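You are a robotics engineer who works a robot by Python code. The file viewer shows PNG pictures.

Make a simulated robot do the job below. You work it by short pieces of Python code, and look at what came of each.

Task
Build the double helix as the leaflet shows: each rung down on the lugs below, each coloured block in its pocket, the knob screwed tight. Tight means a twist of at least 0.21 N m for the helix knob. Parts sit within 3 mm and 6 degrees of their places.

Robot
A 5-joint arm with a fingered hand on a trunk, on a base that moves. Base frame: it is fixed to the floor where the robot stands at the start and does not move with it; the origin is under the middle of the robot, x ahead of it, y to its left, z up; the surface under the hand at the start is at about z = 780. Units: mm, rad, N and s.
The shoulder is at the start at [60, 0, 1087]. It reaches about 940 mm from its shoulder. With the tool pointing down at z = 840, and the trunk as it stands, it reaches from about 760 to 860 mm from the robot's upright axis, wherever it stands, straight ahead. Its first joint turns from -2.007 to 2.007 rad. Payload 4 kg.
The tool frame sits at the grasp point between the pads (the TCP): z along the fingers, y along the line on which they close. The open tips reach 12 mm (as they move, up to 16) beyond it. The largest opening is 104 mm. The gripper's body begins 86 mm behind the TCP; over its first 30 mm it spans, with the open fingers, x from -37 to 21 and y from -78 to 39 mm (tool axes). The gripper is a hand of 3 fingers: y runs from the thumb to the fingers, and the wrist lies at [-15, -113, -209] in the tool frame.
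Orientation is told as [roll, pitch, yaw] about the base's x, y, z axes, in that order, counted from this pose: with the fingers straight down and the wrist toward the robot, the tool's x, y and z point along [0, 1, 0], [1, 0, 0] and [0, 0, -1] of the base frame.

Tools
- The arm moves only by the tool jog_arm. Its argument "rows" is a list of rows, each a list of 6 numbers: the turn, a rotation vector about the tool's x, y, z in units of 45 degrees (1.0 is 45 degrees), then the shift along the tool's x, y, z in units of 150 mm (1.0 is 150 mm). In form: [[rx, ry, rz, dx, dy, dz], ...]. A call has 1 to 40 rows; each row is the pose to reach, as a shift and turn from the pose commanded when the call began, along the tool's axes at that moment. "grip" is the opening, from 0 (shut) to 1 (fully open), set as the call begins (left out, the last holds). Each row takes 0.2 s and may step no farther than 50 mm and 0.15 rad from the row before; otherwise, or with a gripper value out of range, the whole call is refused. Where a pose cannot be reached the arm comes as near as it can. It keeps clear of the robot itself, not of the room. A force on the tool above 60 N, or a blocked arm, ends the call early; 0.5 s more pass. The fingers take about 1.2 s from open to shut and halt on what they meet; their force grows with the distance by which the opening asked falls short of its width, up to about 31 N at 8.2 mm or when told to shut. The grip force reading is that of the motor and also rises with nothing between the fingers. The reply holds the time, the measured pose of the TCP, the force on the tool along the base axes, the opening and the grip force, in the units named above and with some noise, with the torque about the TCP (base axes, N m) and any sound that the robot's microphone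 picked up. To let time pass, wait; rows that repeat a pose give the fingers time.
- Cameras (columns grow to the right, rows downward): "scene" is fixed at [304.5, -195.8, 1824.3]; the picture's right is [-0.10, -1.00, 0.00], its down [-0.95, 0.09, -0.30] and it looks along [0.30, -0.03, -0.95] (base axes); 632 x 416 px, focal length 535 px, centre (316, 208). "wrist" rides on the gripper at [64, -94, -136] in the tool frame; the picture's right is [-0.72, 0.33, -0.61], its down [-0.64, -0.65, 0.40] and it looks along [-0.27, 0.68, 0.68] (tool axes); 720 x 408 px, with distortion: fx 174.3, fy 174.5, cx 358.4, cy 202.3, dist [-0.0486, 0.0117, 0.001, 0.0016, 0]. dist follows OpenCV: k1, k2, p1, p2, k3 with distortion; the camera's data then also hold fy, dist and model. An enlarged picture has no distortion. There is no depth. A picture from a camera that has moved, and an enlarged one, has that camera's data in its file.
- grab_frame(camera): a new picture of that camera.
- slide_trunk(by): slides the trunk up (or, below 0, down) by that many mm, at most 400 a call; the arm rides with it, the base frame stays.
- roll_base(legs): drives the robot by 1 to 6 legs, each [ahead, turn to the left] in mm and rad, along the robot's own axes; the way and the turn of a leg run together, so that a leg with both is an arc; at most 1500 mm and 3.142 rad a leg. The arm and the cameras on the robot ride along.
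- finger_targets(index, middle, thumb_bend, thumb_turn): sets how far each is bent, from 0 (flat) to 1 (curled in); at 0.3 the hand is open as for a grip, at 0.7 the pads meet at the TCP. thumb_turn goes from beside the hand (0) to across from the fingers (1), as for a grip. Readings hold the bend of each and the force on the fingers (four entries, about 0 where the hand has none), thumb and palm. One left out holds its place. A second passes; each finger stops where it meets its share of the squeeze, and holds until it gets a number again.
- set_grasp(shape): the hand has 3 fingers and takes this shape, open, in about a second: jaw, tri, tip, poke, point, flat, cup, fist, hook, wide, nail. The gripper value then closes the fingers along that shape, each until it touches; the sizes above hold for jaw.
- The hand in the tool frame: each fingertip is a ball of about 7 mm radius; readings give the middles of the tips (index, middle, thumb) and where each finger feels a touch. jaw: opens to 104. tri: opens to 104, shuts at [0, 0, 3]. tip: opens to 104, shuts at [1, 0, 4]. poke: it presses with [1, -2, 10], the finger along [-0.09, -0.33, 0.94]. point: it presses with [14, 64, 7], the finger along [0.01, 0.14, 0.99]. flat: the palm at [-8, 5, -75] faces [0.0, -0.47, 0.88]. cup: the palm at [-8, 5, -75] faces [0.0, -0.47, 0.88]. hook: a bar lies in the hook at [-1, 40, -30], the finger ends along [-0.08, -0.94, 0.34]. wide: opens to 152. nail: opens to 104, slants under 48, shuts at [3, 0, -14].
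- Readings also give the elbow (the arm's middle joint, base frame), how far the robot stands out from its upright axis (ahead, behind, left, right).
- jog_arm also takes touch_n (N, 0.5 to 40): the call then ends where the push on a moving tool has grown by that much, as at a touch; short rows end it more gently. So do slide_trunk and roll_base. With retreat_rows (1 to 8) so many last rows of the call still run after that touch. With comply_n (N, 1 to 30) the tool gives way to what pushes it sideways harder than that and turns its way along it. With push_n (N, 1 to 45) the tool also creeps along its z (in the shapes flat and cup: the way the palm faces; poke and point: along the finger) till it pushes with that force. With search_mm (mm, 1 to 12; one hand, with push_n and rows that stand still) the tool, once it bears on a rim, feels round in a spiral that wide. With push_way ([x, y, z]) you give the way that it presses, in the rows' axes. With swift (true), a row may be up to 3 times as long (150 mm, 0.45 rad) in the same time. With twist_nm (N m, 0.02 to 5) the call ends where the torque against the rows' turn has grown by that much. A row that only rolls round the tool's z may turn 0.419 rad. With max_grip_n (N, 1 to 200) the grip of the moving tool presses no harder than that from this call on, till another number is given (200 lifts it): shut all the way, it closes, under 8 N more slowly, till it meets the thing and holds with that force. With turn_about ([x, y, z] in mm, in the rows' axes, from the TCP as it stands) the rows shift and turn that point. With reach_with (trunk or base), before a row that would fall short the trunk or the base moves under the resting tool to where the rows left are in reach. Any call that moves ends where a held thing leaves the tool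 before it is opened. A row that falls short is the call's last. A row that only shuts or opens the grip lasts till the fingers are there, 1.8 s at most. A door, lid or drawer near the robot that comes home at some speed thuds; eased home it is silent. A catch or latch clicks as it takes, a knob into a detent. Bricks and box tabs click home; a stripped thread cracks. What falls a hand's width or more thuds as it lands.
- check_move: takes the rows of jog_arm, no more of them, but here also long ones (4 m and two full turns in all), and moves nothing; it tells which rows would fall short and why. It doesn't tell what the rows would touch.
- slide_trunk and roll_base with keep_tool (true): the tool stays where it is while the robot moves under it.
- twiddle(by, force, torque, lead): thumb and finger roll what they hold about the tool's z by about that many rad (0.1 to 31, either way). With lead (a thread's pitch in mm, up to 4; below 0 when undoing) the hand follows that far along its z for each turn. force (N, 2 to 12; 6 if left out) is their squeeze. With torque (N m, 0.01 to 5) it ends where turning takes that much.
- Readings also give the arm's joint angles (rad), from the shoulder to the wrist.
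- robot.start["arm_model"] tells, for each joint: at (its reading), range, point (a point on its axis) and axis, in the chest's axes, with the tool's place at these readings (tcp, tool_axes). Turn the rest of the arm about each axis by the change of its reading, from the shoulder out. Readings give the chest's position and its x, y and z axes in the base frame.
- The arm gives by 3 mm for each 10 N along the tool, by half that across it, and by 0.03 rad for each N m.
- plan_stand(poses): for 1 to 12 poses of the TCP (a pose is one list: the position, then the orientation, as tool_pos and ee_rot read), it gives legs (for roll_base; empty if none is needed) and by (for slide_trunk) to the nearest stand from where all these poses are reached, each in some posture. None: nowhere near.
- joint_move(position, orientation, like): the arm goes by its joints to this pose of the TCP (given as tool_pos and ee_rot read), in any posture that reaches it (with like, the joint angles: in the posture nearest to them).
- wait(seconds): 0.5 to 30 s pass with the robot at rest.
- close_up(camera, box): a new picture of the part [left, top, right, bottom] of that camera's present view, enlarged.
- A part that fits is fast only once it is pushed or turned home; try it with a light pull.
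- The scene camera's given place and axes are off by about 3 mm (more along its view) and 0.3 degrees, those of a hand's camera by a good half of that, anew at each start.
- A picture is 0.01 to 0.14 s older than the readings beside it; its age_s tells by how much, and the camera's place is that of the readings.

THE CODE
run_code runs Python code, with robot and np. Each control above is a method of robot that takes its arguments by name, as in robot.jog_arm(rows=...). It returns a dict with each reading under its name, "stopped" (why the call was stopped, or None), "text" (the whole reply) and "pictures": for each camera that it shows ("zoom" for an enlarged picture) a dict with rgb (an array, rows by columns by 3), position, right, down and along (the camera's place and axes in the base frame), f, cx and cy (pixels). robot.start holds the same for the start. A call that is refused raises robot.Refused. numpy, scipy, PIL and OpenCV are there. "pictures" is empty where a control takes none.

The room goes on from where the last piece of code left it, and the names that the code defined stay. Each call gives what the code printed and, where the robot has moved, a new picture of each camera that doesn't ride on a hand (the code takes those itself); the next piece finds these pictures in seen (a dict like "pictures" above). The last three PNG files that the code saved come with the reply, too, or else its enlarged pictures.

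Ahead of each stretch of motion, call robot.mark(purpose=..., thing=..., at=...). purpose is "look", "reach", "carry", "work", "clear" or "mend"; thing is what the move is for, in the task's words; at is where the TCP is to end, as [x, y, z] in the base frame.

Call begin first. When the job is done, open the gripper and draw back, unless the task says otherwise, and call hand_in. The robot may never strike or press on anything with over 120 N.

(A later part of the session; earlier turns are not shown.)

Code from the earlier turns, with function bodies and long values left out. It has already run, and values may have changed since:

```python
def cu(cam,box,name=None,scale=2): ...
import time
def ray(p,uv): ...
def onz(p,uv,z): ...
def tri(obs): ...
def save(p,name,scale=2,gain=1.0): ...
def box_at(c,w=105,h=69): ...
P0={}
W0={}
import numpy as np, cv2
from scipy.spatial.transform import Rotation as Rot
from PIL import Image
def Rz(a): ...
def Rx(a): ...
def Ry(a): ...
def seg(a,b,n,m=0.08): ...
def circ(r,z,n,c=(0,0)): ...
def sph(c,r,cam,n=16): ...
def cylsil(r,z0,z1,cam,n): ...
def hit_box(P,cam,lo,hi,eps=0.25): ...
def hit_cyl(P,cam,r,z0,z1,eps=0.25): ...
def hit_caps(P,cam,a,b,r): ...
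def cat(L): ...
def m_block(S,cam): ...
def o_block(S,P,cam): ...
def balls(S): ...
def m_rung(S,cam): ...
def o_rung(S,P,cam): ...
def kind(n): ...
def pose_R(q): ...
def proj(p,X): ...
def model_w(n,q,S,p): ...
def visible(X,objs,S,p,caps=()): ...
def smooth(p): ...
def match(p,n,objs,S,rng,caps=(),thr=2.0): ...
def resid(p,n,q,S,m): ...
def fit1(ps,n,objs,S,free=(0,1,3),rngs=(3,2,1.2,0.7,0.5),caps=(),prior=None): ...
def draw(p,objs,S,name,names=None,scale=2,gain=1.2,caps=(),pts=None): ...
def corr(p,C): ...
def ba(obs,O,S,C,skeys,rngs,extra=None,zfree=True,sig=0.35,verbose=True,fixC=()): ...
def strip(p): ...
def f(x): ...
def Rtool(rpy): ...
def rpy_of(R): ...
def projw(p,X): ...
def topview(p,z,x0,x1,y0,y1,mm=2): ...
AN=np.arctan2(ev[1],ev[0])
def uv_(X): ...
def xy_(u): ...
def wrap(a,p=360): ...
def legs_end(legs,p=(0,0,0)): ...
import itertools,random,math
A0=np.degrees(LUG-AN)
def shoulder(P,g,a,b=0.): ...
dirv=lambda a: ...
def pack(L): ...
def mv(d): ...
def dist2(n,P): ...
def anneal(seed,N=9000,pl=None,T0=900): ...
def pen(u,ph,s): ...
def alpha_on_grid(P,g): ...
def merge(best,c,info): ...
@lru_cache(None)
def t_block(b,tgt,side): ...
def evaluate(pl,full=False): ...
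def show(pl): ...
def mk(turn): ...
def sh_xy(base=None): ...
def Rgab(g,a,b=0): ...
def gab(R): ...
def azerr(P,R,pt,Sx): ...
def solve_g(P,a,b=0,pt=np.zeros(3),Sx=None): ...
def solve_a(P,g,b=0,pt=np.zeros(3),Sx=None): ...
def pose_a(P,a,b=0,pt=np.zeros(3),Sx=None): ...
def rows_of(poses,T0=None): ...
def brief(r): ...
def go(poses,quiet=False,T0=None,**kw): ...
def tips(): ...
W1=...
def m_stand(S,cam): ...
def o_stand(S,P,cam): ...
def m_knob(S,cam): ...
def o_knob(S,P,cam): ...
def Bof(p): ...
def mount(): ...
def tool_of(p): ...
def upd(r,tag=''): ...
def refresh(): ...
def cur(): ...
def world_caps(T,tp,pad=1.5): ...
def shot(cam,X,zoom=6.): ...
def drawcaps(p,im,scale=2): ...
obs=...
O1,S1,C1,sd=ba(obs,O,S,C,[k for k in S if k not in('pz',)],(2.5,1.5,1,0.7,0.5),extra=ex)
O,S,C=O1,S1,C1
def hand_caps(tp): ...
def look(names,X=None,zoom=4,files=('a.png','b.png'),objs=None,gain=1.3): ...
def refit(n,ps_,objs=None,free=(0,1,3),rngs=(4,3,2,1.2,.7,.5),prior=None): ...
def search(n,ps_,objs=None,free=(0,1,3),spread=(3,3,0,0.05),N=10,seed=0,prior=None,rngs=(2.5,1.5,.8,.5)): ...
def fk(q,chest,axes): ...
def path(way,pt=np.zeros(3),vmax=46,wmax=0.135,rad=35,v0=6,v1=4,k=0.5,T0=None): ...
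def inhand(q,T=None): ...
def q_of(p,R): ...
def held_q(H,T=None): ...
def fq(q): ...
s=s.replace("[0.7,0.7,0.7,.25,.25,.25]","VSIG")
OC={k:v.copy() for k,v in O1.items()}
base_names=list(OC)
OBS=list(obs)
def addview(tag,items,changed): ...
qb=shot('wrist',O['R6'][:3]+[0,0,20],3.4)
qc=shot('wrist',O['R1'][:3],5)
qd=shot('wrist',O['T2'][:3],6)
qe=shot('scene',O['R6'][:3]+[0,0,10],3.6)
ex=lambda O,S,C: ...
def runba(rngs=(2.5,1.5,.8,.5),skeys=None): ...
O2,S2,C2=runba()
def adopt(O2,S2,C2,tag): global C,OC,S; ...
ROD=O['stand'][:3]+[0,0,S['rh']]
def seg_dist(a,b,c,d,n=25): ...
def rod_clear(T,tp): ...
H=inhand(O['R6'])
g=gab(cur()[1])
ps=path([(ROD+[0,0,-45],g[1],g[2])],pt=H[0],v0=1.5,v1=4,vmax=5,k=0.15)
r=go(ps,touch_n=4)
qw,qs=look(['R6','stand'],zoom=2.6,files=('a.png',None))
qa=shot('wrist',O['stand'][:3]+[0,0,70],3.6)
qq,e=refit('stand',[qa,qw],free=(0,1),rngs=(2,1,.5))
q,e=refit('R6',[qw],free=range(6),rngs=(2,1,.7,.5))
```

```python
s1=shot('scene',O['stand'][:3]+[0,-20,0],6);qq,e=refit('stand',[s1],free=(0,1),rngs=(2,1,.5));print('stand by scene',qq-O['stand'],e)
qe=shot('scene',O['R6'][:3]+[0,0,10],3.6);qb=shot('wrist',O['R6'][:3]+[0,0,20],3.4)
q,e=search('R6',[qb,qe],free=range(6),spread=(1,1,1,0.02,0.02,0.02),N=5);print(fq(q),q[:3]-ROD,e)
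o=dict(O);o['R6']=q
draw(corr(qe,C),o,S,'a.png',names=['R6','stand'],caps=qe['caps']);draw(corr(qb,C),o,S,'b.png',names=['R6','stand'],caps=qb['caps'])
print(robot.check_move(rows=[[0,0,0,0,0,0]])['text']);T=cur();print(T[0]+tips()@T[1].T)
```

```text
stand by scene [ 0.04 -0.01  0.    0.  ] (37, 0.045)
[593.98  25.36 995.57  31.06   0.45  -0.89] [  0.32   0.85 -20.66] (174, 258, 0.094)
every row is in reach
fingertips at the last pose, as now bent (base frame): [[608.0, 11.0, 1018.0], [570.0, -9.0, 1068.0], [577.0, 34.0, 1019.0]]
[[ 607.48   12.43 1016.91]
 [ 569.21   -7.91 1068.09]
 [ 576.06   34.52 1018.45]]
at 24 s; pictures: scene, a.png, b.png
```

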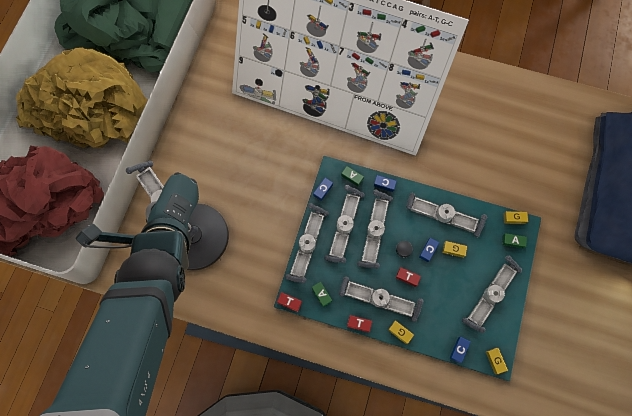

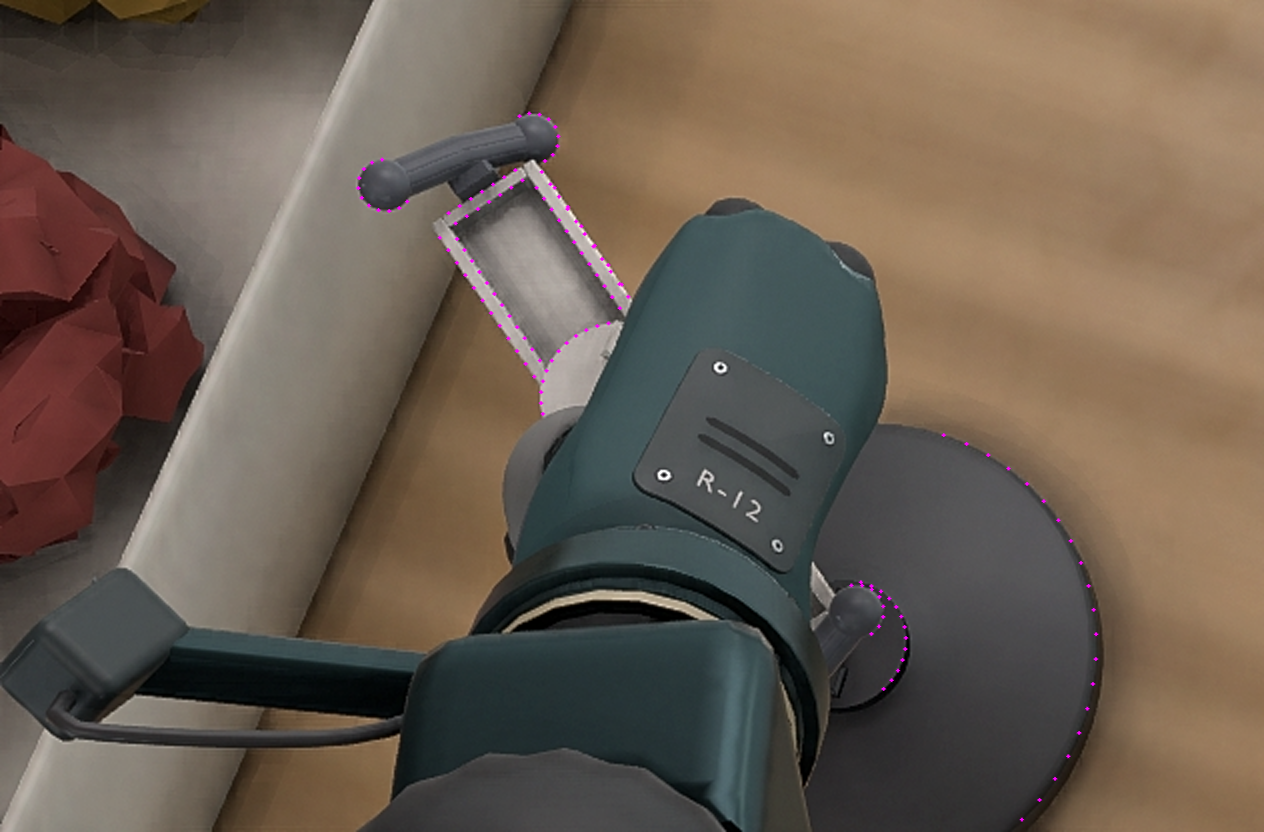

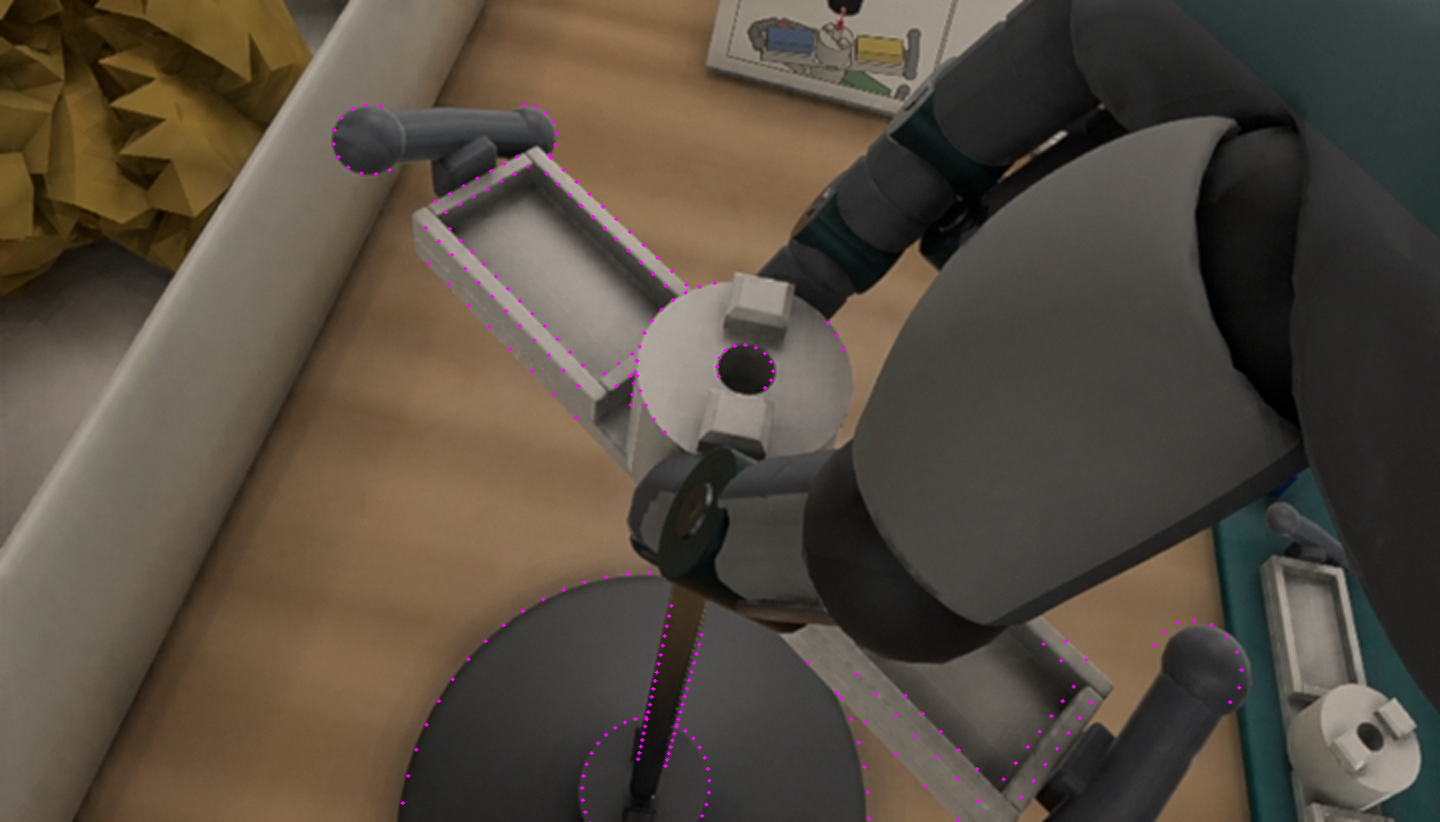

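```python
O['R6']=q;H=inhand(q);g=gab(cur()[1]);ZC=O['stand'][2]+S['ch'];print(ZC,H[0])
ps=path([(np.r_[q[:2]+[0,-0.2],ZC+5.5],g[1],g[2])],pt=H[0],v0=4,v1=2,vmax=7,k=0.3)
r=go(ps,touch_n=8,max_grip_n=5);O['R6']=held_q(H);print(O['R6'][:3]-O['stand'][:3],r['finger forces'])
qe=shot('scene',O['R6'][:3]+[0,0,10],5);qb=shot('wrist',O['R6'][:3]+[0,0,20],3.2)
q,e=search('R6',[qb,qe],free=range(6),spread=(1,1,1,0.03,0.02,0.02),N=5);print(fq(q),q[:3]-O['stand'][:3],e)
o=dict(O);o['R6']=q
draw(corr(qe,C),o,S,'a.png',names=['R6','stand'],caps=qe['caps']);draw(corr(qb,C),o,S,'b.png',names=['R6','stand'],caps=qb['caps']);
```

```text
806.024483763192 [-8.27 -0.62 24.03]
29 rows t 32.4 pos [593.   20.5 836.9] gab [-12.5  30.   -0.2] F [2.0, 0.5, 0.8] T [-0.01, 0.02, 0.02] open 26.8 grip 4.8 stop None | err [ 0.03 -0.24  0.62] [-0.12  0.01  0.12] ['touch: [[0.1, 14.2, 3.7], -, [1.1, -14.7, 3.5]]', "joints allow a turn about the tool's z of: [0.0, 0.0]"]
[ 0.33  0.36 26.67] [5.7, 0.0, 0.0, 0.1, 3.9, 0.0]
[593.97  25.15 812.61  31.11   0.7   -0.17] [ 0.3   0.64 27.15] (162, 267, 0.124)
at 32 s; pictures: scene, a.png, b.png
```

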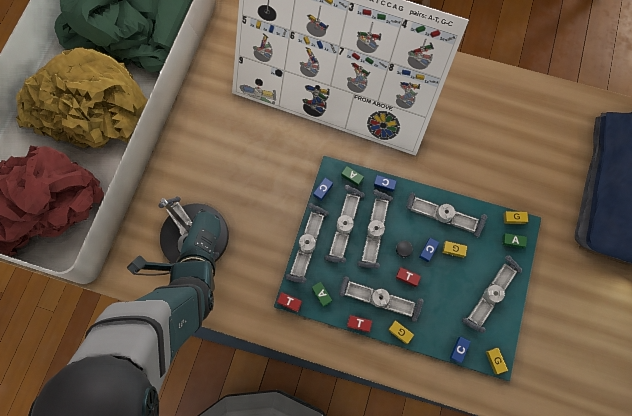

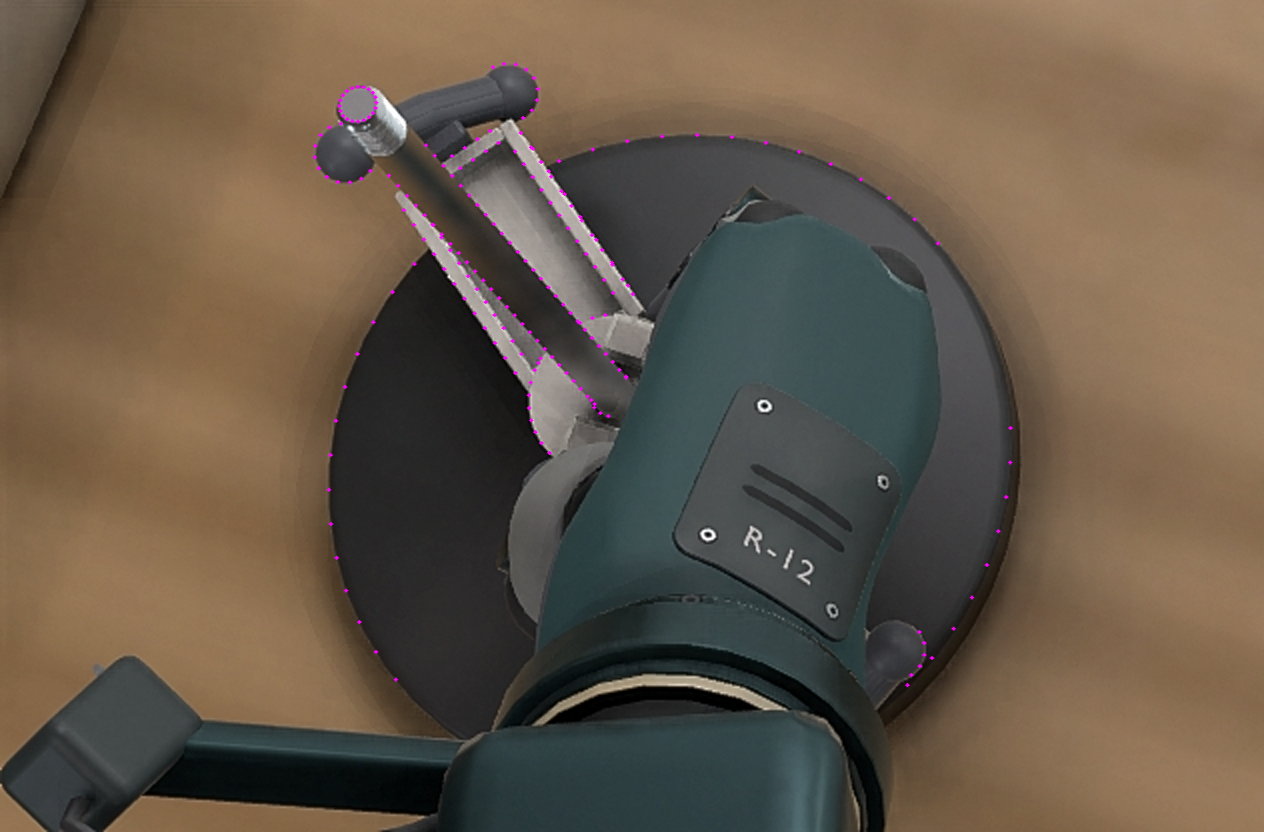

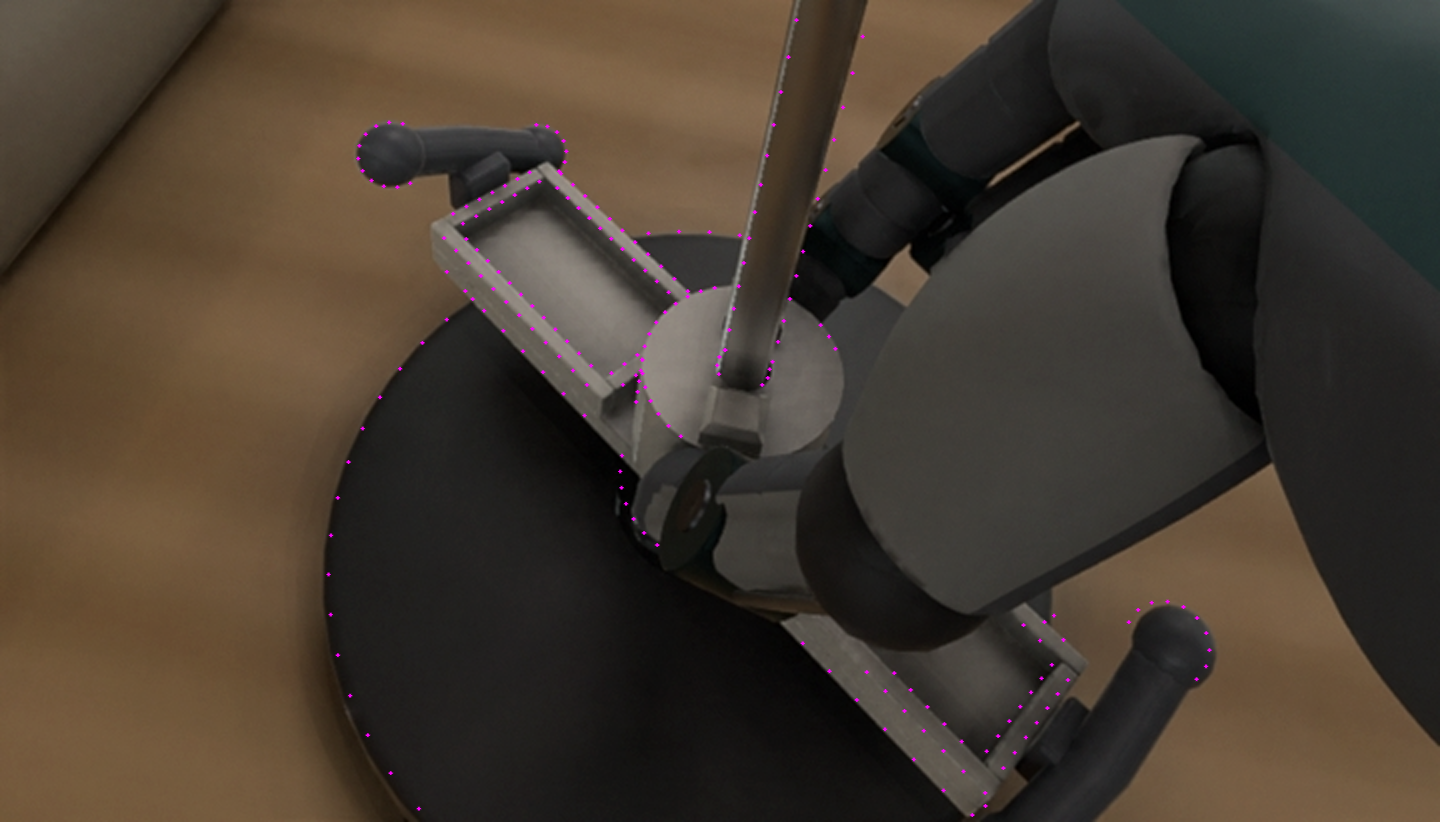

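```python
O['R6']=q
# lug height from the first pictures
for s_,w_ in(((587,430),(515,110)),((682,397),(606,133))):
    print('lug top',tri([(corr(strip(P0['R1']),C),np.array(s_)/2),(corr(strip(W0['r123b']),C),np.array(w_)/2)])[0][2]-OC['R1'][2]-S['hh'])
pc=corr(strip(qs_:=OBS[0][0]),C)
# middle finger joint seen in the first hover picture
Th=tool_of(W1['R4']);pp=corr(strip(P0['R6']),C)
src5=r'''
def hand_caps(tp):
    ix,md,th=np.array(tp,float);cmc=np.array([9,-28,-92.]);mcp=np.array([3,26,-64.])
    d=th-cmc;n=np.cross(d,[1,0,0]);n/=np.linalg.norm(n);n*=-np.sign(n[1]);b=np.sqrt(max(0,103**2-d@d))*0.36+1
    t1=cmc+d*0.38+n*b+[3,0,0];t2=cmc+d*0.73+n*b*0.8+[1,0,0]
    d=ix-mcp;n=np.cross(d,[1,0,0]);n/=np.linalg.norm(n);n*=np.sign(n[1]);b=np.sqrt(max(0,80**2-d@d))*0.45+1
    i1=mcp+d*0.47+n*b;i2=mcp+d*0.8+n*b*0.7
    L=[(th,t2,7.5),(t2,t1,10),(t1,cmc,13.5),(ix,i2,7),(i2,i1,9),(i1,mcp,10.5),(md,[-9,-4,-29.],8),([-9,-4,-29.],[-12,20,-22.],9.5),([-12,20,-22.],[-17,24,-64.],11)]
    L+=[([3,24,-76.],[0,-55,-128.],19),([-19,24,-76.],[-20,-55,-128.],19),([-15,-70,-150.],[-15,-113,-209.],42)]
    return [(np.array(a,float),np.array(b,float),r) for a,b,r in L]
CAPN=['th3','th2','th1','ix3','ix2','ix1','md3','md2','md1','palm+','palm-','wrist','cam']
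def tips_at(op):
    c=op+14.5;z=4.3-2.2*((c-45)/70)**2
    return np.array([[0.4,c/2-1.0,z+0.3],[-8.7,-3.5,-47],[0.2,-c/2-1.0+0.0,z-0.8]])
def sd_box(P,lo,hi):
    lo=np.array(lo,float);hi=np.array(hi,float);q=abs(P-(lo+hi)/2)-(hi-lo)/2
    return np.linalg.norm(np.maximum(q,0),axis=1)+np.minimum(q.max(1),0)
def sd_cyl(P,r,z0,z1):
    q=np.stack([np.hypot(P[:,0],P[:,1])-r,abs(P[:,2]-(z0+z1)/2)-(z1-z0)/2],1)
    return np.linalg.norm(np.maximum(q,0),axis=1)+np.minimum(q.max(1),0)
def sd_seg(P,a,b,r):
    v=b-a;t=np.clip((P-a)@v/(v@v),0,1);return np.linalg.norm(P-a-t[:,None]*v,axis=1)-r
def sdf(n,q,X):
    P=(X-q[:3])@pose_R(q);k=kind(n)
    if k=='block': return sd_box(P,(-21,-10,0),(21,10,17.1))
    if k=='knob': return sd_cyl(P,16,0,S['kh'])
    if k=='stand': return np.minimum(np.minimum(sd_cyl(P,68,0,S['sh']+5),sd_cyl(P,18,0,S['ch'])),sd_cyl(P,4,0,S['rh']))
    P=P*np.where(P[:,0:1]<0,[[-1,-1,1]],[[1,1,1]]);B=balls(S);m=(B[0]+B[1])/2;m[0]=S['br']
    return np.min([sd_cyl(P,16,0,S['hh']+4),sd_box(P,(17.2,-13.3,0),(65.8,13.3,10.1)),sd_box(P,(-5,-13.3,0),(70,13.3,4)),sd_seg(P,B[0],m,5.7),sd_seg(P,B[1],m,5.7)],0)
def hand_pts(tp):
    X=[];R_=[];I=[]
    for i,(a,b,r) in enumerate(hand_caps(tp)+[(np.array([66,-100,-142.]),np.array([10,-95,-165.]),20)]):
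        n=max(3,int(np.linalg.norm(b-a)/5));X.append(a+(b-a)*np.linspace(0,1,n)[:,None]);R_+=[r]*n;I+=[i]*n
    return np.concatenate(X),np.array(R_,float),np.array(I)
def clear(poses,tp,objs,skip=(),lim=8,floor=None):
    """least gap between hand parts and things along the poses; objs may be a list (one dict a pose)"""
    X,R_,I=hand_pts(tp);out={}
    for j,(p,R) in enumerate(poses):
        Wd=p+X@R.T;ob=objs[j] if isinstance(objs,list) else objs
        for n,q in list(ob.items())+[('floor',None)]:
            if q is not None and n!='stand' and np.linalg.norm(q[:2]-p[:2])>260: continue
            d=(sdf(n,np.array(q,float),Wd) if q is not None else Wd[:,2]-ZMAT)-R_
            for i in set(I[d<lim]):
                if (CAPN[i],n) in skip: continue
                v=round(float(d[I==i].min()),1)
                if v<out.get((CAPN[i],n),(99,))[0]: out[(CAPN[i],n)]=(v,j)
    return out
def dense(poses,T0=None,step=6):
    out=[];a=T0 or cur()
    for b in poses:
        n=max(1,int(np.linalg.norm(b[0]-a[0])/step));rv=Rot.from_matrix(a[1].T@b[1]).as_rotvec()
        out+=[(a[0]+(b[0]-a[0])*t,a[1]@Rot.from_rotvec(rv*t).as_matrix()) for t in np.arange(1,n+1)/n];a=b
    return out
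def tab(a): return np.radians(a-90)+AN      # table angle (deg) -> base yaw
def tang(q): return wrap(np.degrees(q[3]-AN)+90)
def turn_way(c,z,a0,a1,r,al,be=0,tip=2,op=44,gap0=4,step=5):
    """pusher tip leads the arm at table angle a0 round to a1; returns way points of that tip and the rung angle at each"""
    sg=np.sign(a1-a0);lat=13.3+6.6
    def at(a,g=0): return np.r_[c[:2]+Rz(tab(a))[:2,:2]@[r,-sg*(lat+g)],z]
    n=int(np.ceil(abs(a1-a0)/step));aa=np.linspace(a0,a1,n+1);al=np.interp(np.linspace(0,1,n+1),[0,1],al if np.ndim(al) else [al,al])
    return [(at(a0,gap0),al[0],be)]+[(at(a),x,be) for a,x in zip(aa,al)],np.r_[a0,aa]
'''
open('mot3.py','w').write(src5);exec(src5)
ZMAT=O['R1'][2];print(tang(O['R6']),A0)
im=drawcaps(dict(corr(qb,C),caps=world_caps(cur(),tips())),draw(corr(qb,C),O,S,None,names=[],gain=2));Image.fromarray(im).save('a.png')
a0=tang(O['R6'])-180;tp=tips_at(44)
for r_,al in((36,30),(42,30),(42,20),(48,20),(48,12)):
    way,aa=turn_way(O['stand'],ZC+4+6.5,a0,A0,r_,al)
    PS=[pose_a(w[0],w[1],w[2],tp[2]) for w in way];ob=[{'stand':O['stand'],'R6':np.r_[O['stand'][:2],ZC+4,tab(a)]} for a in aa]
    print(r_,al,gab(PS[0][1])[0].round(),clear(PS,tp,ob,lim=12))
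```

```text
lug top 1.683710311912261
lug top 3.4717301121124926
143.78718459534946 2.382728478405056
36 30 -14.0 {('th3', 'stand'): (11.6, 0), ('ix3', 'stand'): (10.7, 0), ('th3', 'R6'): (-0.9, 1), ('ix3', 'R6'): (9.8, 0), ('md3', 'R6'): (0.6, 7), ('md2', 'R6'): (-14.5, 9), ('md1', 'R6'): (-11.3, 9)}
42 30 -15.0 {('th3', 'stand'): (11.6, 0), ('ix3', 'stand'): (11.2, 0), ('th3', 'R6'): (-0.9, 1), ('ix3', 'R6'): (9.9, 0), ('md3', 'R6'): (-2.6, 5), ('md2', 'R6'): (-13.2, 7), ('md1', 'R6'): (-7.6, 8)}
42 20 -4.0 {('th3', 'stand'): (11.6, 0), ('ix3', 'stand'): (6.6, 0), ('th3', 'R6'): (-0.9, 1), ('md1', 'R6'): (-6.3, 9), ('ix3', 'R6'): (4.6, 0), ('md2', 'R6'): (-9.3, 9), ('md3', 'R6'): (2.1, 8)}
48 20 -5.0 {('th3', 'stand'): (11.6, 0), ('ix3', 'stand'): (9.0, 0), ('th3', 'R6'): (-0.9, 1), ('ix3', 'R6'): (5.4, 0), ('md3', 'R6'): (-0.5, 7), ('md2', 'R6'): (-10.3, 8), ('md1', 'R6'): (-5.5, 9)}
48 12 5.0 {('th3', 'stand'): (11.6, 0), ('palm+', 'stand'): (11.1, 0), ('ix3', 'stand'): (3.1, 0), ('th3', 'R6'): (-0.9, 1), ('ix3', 'R6'): (-1.6, 0), ('ix2', 'R6'): (6.1, 0), ('md2', 'R6'): (-4.6, 9), ('md1', 'R6'): (-0.6, 9), ('md3', 'R6'): (3.0, 9)}
at 32 s; pictures: a.png
```

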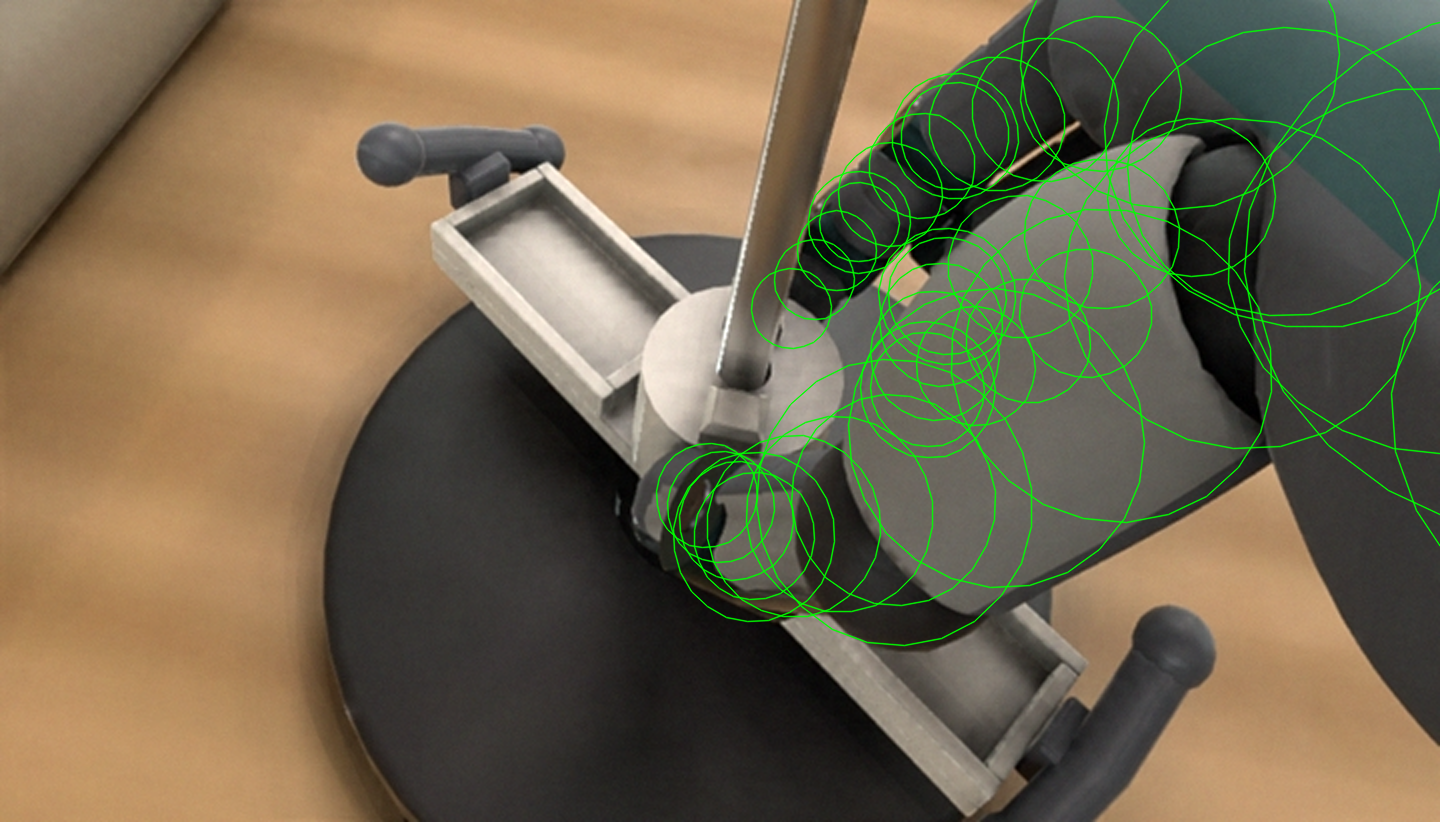

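```python
qz=shot('wrist',cur()[0]+cur()[1]@[-10,20,-28],6);pc=corr(qz,C);T=cur()
pts_=np.array([[-11,y,z] for y in(0,10,20,30,40) for z in(-20,-30,-40)],float)
im=draw(pc,O,S,None,names=[],gain=3.0,pts=T[0]+pts_@T[1].T)
for X in pts_:
    u=proj(pc,T[0]+T[1]@X)[0]*2;cv2.putText(im,'%d,%d'%(X[1],X[2]),(int(u[0])+4,int(u[1])),0,0.45,(255,255,0),1)
Image.fromarray(im).save('a.png');print(tips())
```

```text
[[  0.2  18.6   4.3]
 [ -8.4  -2.1 -57.4]
 [  0.8 -20.5   2.8]]
at 32 s; pictures: a.png
```

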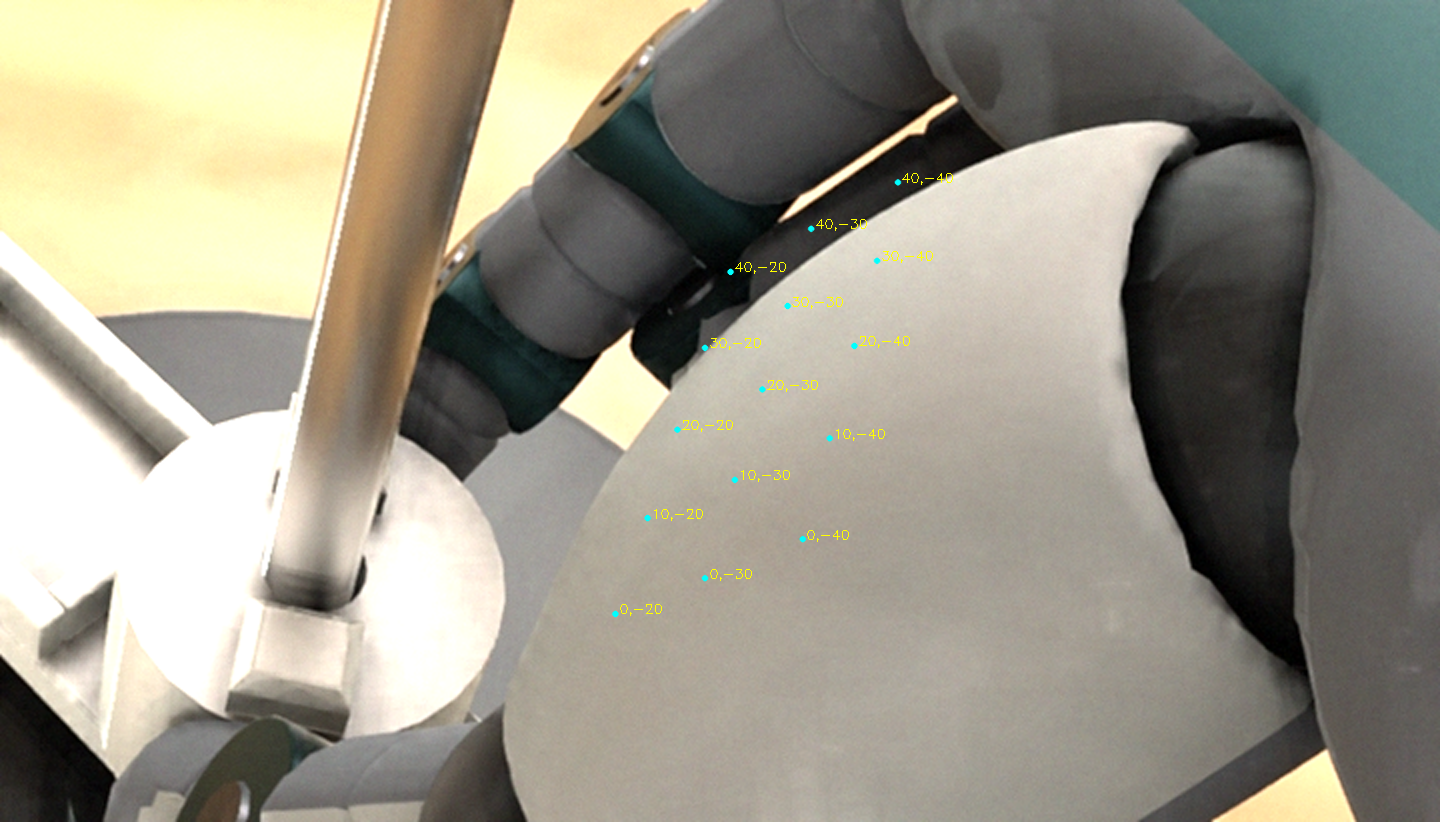

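```python
src6=r'''
def hand_caps(tp):
    ix,md,th=np.array(tp,float);cmc=np.array([9,-28,-92.]);mcp=np.array([3,28,-64.])
    d=th-cmc;n=np.cross(d,[1,0,0]);n/=np.linalg.norm(n);n*=-np.sign(n[1]);b=np.sqrt(max(0,103**2-d@d))*0.36+1
    t1=cmc+d*0.38+n*b+[3,0,0];t2=cmc+d*0.75+n*b*0.85+[1.5,0,0]
    d=ix-mcp;n=np.cross(d,[1,0,0]);n/=np.linalg.norm(n);n*=np.sign(n[1]);b=np.sqrt(max(0,79**2-d@d))*0.45+1
    i1=mcp+d*0.53+n*b;i2=mcp+d*0.84+n*b*0.6
    L=[(th,t2,7.5),(t2,t1,10),(t1,cmc,13.5),(ix,i2,7),(i2,i1,8.5),(i1,mcp,10.5),(md,[-9,3,-33.],8),([-9,3,-33.],[-12,31,-22.],9),([-12,31,-22.],[-17,27,-64.],10.5)]
    L+=[([3,24,-76.],[0,-55,-128.],19),([-19,24,-76.],[-20,-55,-128.],19),([-15,-70,-150.],[-15,-113,-209.],42)]
    return [(np.array(a,float),np.array(b,float),r) for a,b,r in L]
def plen(poses,T0=None):
    a=T0 or cur();L=0
    for b in poses: L+=np.linalg.norm(b[0]-a[0])+Rot.from_matrix(a[1].T@b[1]).magnitude()*100;a=b
    return L
def assembly(q,name,riders):
    o={name:q}
    for n,side in riders.items():
        o[n]=np.r_[q[:3]+Rz(q[3])@[41.5*(1 if side==0 else -1),0,4.0],q[3]]
    return o
def plan_turn(name,da,zrest,fixed,riders={},T0=None,top=8,ops=(44,),quick=False):
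    """rung `name` rests at height zrest and is to turn by da degrees"""
    T0=T0 or cur();c=O['stand'];ar=tang(O[name]);out=[];g0=gab(T0[1])
    qat=lambda d:np.r_[c[:2],zrest,O[name][3]+np.radians(d)]
    for op in ops:
      tp=tips_at(op)
      for tip in(0,2):
       for arm in(0,1):
        a0=ar+180*arm;hz=17 if arm in riders.values() else 7
        for r_ in(38,48,56):
         for al in((5,5),(15,15),(25,25),(32,32),(15,30),(30,15),(-15,-15),(-28,-28)):
          for be in((0,12,22) if tip==0 else (0,-12,-22)):
            way,aa=turn_way(c,zrest+hz,a0,a0+da,r_,al,be,step=9)
            if hz>10: way=[(w[0]+Rz(tab(a))@[0,np.sign(da)*3.3,0],w[1],w[2]) for w,a in zip(way,aa)]
            try: PS=[pose_a(w[0],w[1],w[2],tp[tip]) for w in way]
            except ValueError: continue
            ob=[{**fixed,**assembly(qat(a-a0),name,riders)} for a in aa];sk={(CAPN[3 if tip==0 else 0],n) for n in[name]+list(riders)}
            cl=clear(PS,tp,ob,skip=sk,lim=9);m=min([v[0] for v in cl.values()]+[9])
            if m<2.5: continue
            out.append(dict(op=op,tip=tip,arm=arm,r=r_,al=al,be=be,m=m,cl=cl,way=way,aa=aa,hz=hz,cost=plen(PS,T0)+8*(9-m)+(56-r_)*1.0))
    out.sort(key=lambda d:d['cost'])
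    for d in out[:top]: print({k:d[k] for k in('op','tip','arm','r','al','be','m')},round(d['cost']),{k:v[0] for k,v in d['cl'].items()})
    return out
'''
open('mot4.py','w').write(src6);exec(src6)
t0=time.time();da=wrap(A0-tang(O['R6']),180);print(da)
cand=plan_turn('R6',da,ZC+3.5,{'stand':O['stand']});print(time.time()-t0,len(cand))
```

```text
38.5955438830556
{'op': 44, 'tip': 2, 'arm': 1, 'r': 38, 'al': (30, 15), 'be': -12, 'm': 5.8} 150 {('ix3', 'R6'): 5.8}
{'op': 44, 'tip': 2, 'arm': 1, 'r': 56, 'al': (25, 25), 'be': -22, 'm': 6.8} 151 {('md2', 'R6'): 6.8, ('ix3', 'R6'): 7.7}
{'op': 44, 'tip': 2, 'arm': 1, 'r': 48, 'al': (30, 15), 'be': -22, 'm': 7.7} 154 {('ix3', 'R6'): 7.7, ('md2', 'R6'): 8.3}
{'op': 44, 'tip': 2, 'arm': 1, 'r': 38, 'al': (30, 15), 'be': 0, 'm': 3.5} 161 {('md3', 'R6'): 6.5, ('md2', 'R6'): 3.5}
{'op': 44, 'tip': 2, 'arm': 1, 'r': 48, 'al': (30, 15), 'be': -12, 'm': 4.8} 164 {('ix3', 'R6'): 9.0, ('md3', 'R6'): 5.9, ('md2', 'R6'): 4.8}
{'op': 44, 'tip': 2, 'arm': 1, 'r': 48, 'al': (32, 32), 'be': -22, 'm': 3.9} 168 {('md3', 'R6'): 6.7, ('md2', 'R6'): 3.9, ('md1', 'R6'): 7.0, ('ix3', 'R6'): 8.5}
{'op': 44, 'tip': 2, 'arm': 1, 'r': 38, 'al': (32, 32), 'be': -22, 'm': 3.0} 169 {('ix3', 'R6'): 3.0, ('md2', 'R6'): 4.2, ('md1', 'R6'): 4.6}
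{'op': 44, 'tip': 2, 'arm': 1, 'r': 48, 'al': (25, 25), 'be': -22, 'm': 3.8} 170 {('ix3', 'R6'): 3.8, ('md2', 'R6'): 6.9, ('md1', 'R6'): 8.2}
1.030829668045044 11
at 32 s; pictures: none, as the robot has not moved
```

```python
T=cur()
r=go([(T[0]+[0.3,0,-1.6],T[1]),(T[0]+[0.5,0,-2.8],T[1])])
robot.mark(purpose='clear',thing='rung 1',at=list(map(float,cur()[0])))
r=go([cur()],grip=0.47);print(tips())
def meas_rung(n,z0=None,files=('a.png',None),names=None,spread=(0,0,2,0.06),N=5,zoom=3.2):
    refresh();q=np.array(O[n][:4]);q[:2]=O['stand'][:2]
    if z0 is not None: q[2]=z0
    O[n]=q;qe=shot('scene',q[:3]+[0,0,10],4.8);qb=shot('wrist',q[:3]+[0,0,15],zoom)
    q,e=search(n,[qb,qe],free=(0,1,2,3),spread=spread,N=N);O[n]=q
    print(n,'off rod',(q[:2]-O['stand'][:2]).round(2),'above collar %.2f'%(q[2]-ZC),'angle %.1f'%tang(q),e)
    for p,f in zip((qb,qe),files):
        if f: draw(corr(p,C),O,S,f,names=names or [n,'stand'],caps=p['caps'],gain=1.6)
    return qb,qe
meas_rung('R6',ZC+3.5);
```

```text
2 rows t 33.2 pos [592.8  19.4 833.8] gab [-12.5  30.   -0.1] F [-0.3, 0.6, -0.3] T [0.02, -0.02, 0.02] open 26.7 grip 5.1 stop None | err [ 0.75 -0.03 -0.74] [-0.05  0.06 -0.11] ['touch: [[-0.4, 13.7, 4.8], -, [0.1, -16.5, 2.8]]', "joints allow a turn about the tool's z of: [0.0, 0.0]"]
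1 rows t 34.4 pos [592.9  19.4 833.8] gab [-12.5  30.   -0.2] F [0.4, -0.1, 0.7] T [0.03, 0.01, 0.02] open 49.0 grip 0.0 stop None | err [ 0.14 -0.03  0.03] [ 0.   -0.02 -0.  ] ['mean force: [-0.1, 0.11, 0.13]', "joints allow a turn about the tool's z of: [0.0, 0.0]"]
[[  0.3  31.9   4. ]
 [ -9.2  -3.  -47.7]
 [ -0.2 -33.2   2.8]]
R6 off rod [0.63 0.42] above collar 3.42 angle 144.7 (168, 263, 0.097)
at 34 s; pictures: scene, a.png
```

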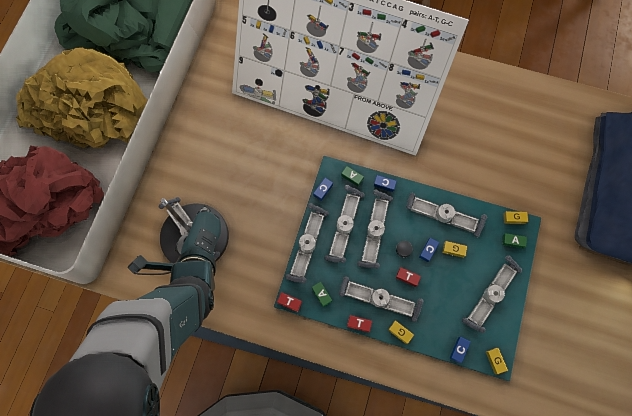

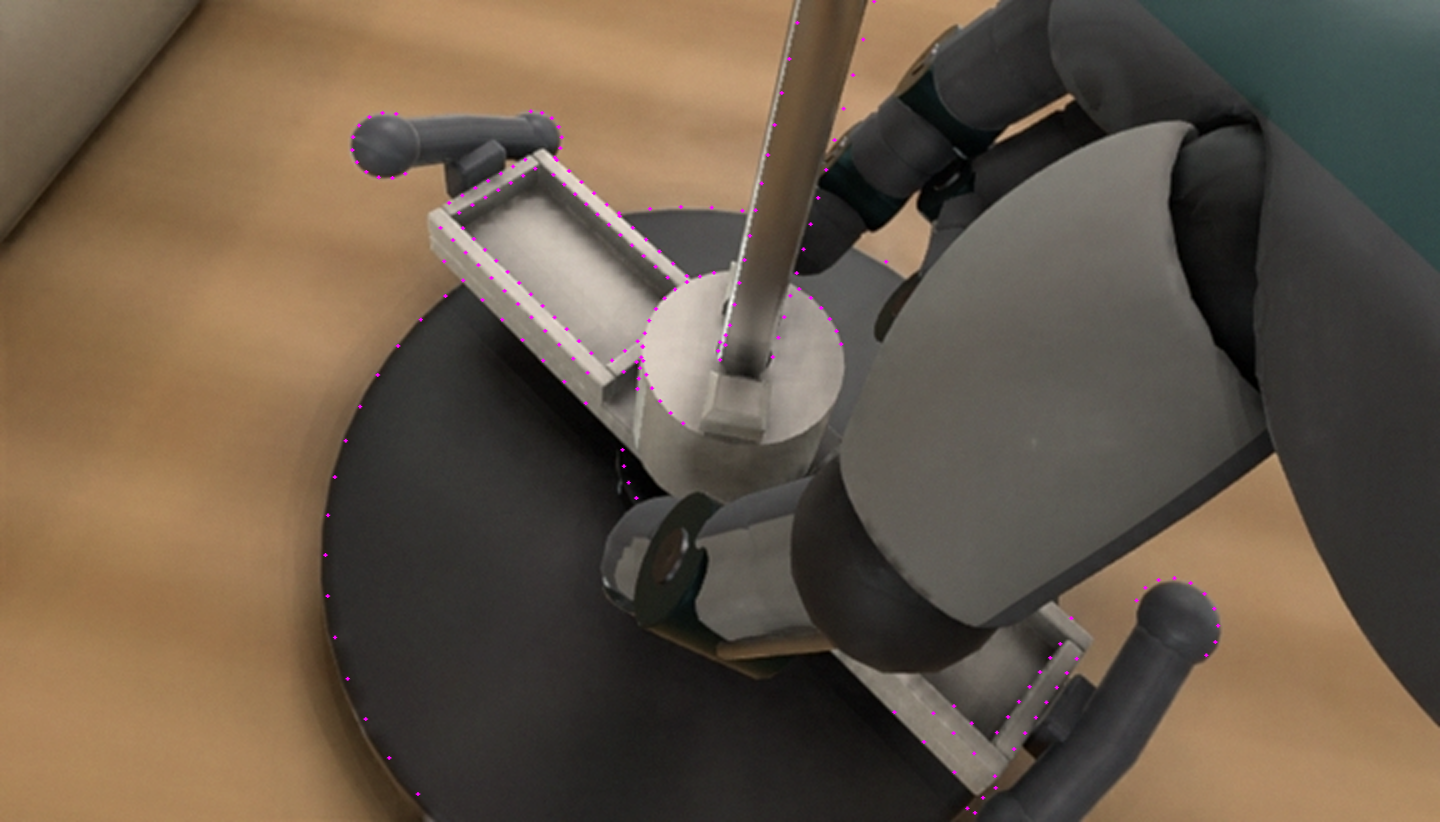

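```python
def tips_at(op):
    c=op+15.5;z=4.2-2.2*((c-45)/70)**2
    return np.array([[0.3,c/2-0.8,z+0.1],[-8.8,-3.5,-47],[0.1,-c/2-0.8,z-1.0]])
def build_turn(name,da,zrest,fixed,d,riders={},mids=None,extra=0.0,tp=None,verbose=True):
    tp=tips() if tp is None else tp;pt=tp[d['tip']];c=O['stand'];a0=tang(O[name])+180*d['arm'];T0=cur();g0=gab(T0[1]);hz=d.get('hz',7)
    way,aa=turn_way(c,zrest+hz,a0,a0+da+np.sign(da)*extra,d['r'],d['al'],d['be'],step=6,gap0=5)
    if hz>10: way=[(w[0]+Rz(tab(a))@[0,np.sign(da)*3.3,0],w[1],w[2]) for w,a in zip(way,aa)]
    s=T0[0]+T0[1]@pt;e=way[0][0];ob0={**fixed,**assembly(O[name],name,riders)};best=None;sk={(CAPN[3 if d['tip']==0 else 0],n) for n in[name]+list(riders)}
    out=(s+e)[:2]/2-c[:2];out/=np.linalg.norm(out)
    for f,up,o,fb in itertools.product((0.35,0.7,1.0),(0,6,14),(0,8),(0.5,1)):
        m=np.r_[(s+(e-s)*f)[:2]+o*out,s[2]+up-(s[2]-e[2])*(0.4*f if up==0 else 0)]
        A=path([(m,g0[1]+(way[0][1]-g0[1])*f,g0[2]+(way[0][2]-g0[2])*fb),way[0]],pt=pt,rad=12,vmax=14,v0=5,v1=4)
        cl=clear(dense(A,step=4),tp,ob0,lim=6);mm=min([v[0] for v in cl.values()]+[6]);cost=plen(A)-25*min(mm,4)
        if best is None or cost<best[0]: best=(cost,A,cl,(f,up,o,fb))
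    A=best[1];B=path(way[1:],pt=pt,rad=3,vmax=5,v0=4,v1=2,k=0.3,T0=A[-1])
    PS=[pose_a(w[0],w[1],w[2],pt) for w in way];ob=[{**fixed,**assembly(np.r_[c[:2],zrest,O[name][3]+np.radians(a-a0)],name,riders)} for a in aa]
    if verbose: print('approach',len(A),best[3],best[2],'\npush',len(B),clear(PS,tp,ob,skip=sk,lim=9))
    return A,B
da=wrap(A0-tang(O['R6']),180)
A,B=build_turn('R6',da,O['R6'][2],{'stand':O['stand']},dict(tip=2,arm=1,r=46,al=(30,17),be=-18))
print(robot.check_move(rows=rows_of(A+B))['text'])
```

```text
approach 10 (0.7, 0, 0, 0.5) {('th3', 'R6'): (4.1, 9)} 
push 18 {('md2', 'R6'): (8.6, 7)}
every row is in reach
fingertips at the last pose, as now bent (base frame): [[617.0, -35.0, 836.0], [564.0, -39.0, 870.0], [559.0, -12.0, 817.0]]
at 34 s; pictures: scene
```

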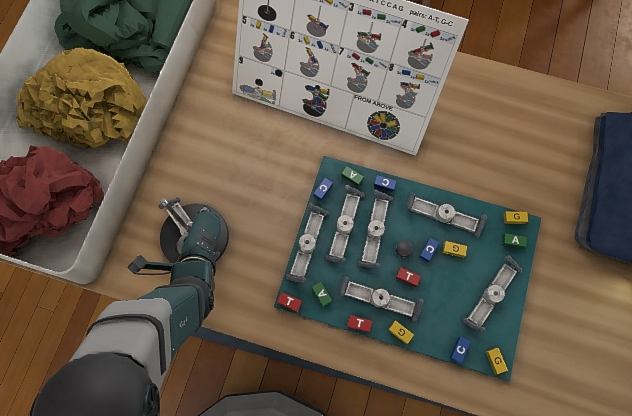

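```python
robot.mark(purpose='work',thing='rung 1',at=list(map(float,B[-1][0])))
r=go(A+B,touch_n=3)
O['R6'][3]+=np.radians(da)
qb,qe=meas_rung('R6',ZC+1.5,files=('a.png','b.png'),spread=(0,0,2.5,0.12),N=10,zoom=2.6)
```

```text
28 rows t 40.5 pos [587.  -23.7 830.8] gab [  1.   17.2 -17.9] F [-1.1, 0.3, -0.6] T [0.01, -0.03, 0.0] open 49.2 grip 0.1 stop None | err [ 0.41 -0.36  1.51] [ 0.08  0.06 -0.18] ["joints allow a turn about the tool's z of: [0.0, 0.0]"]
R6 off rod [0.58 0.19] above collar -0.11 angle -176.0 (258, 340, 0.091)
at 41 s; pictures: scene, a.png, b.png
```

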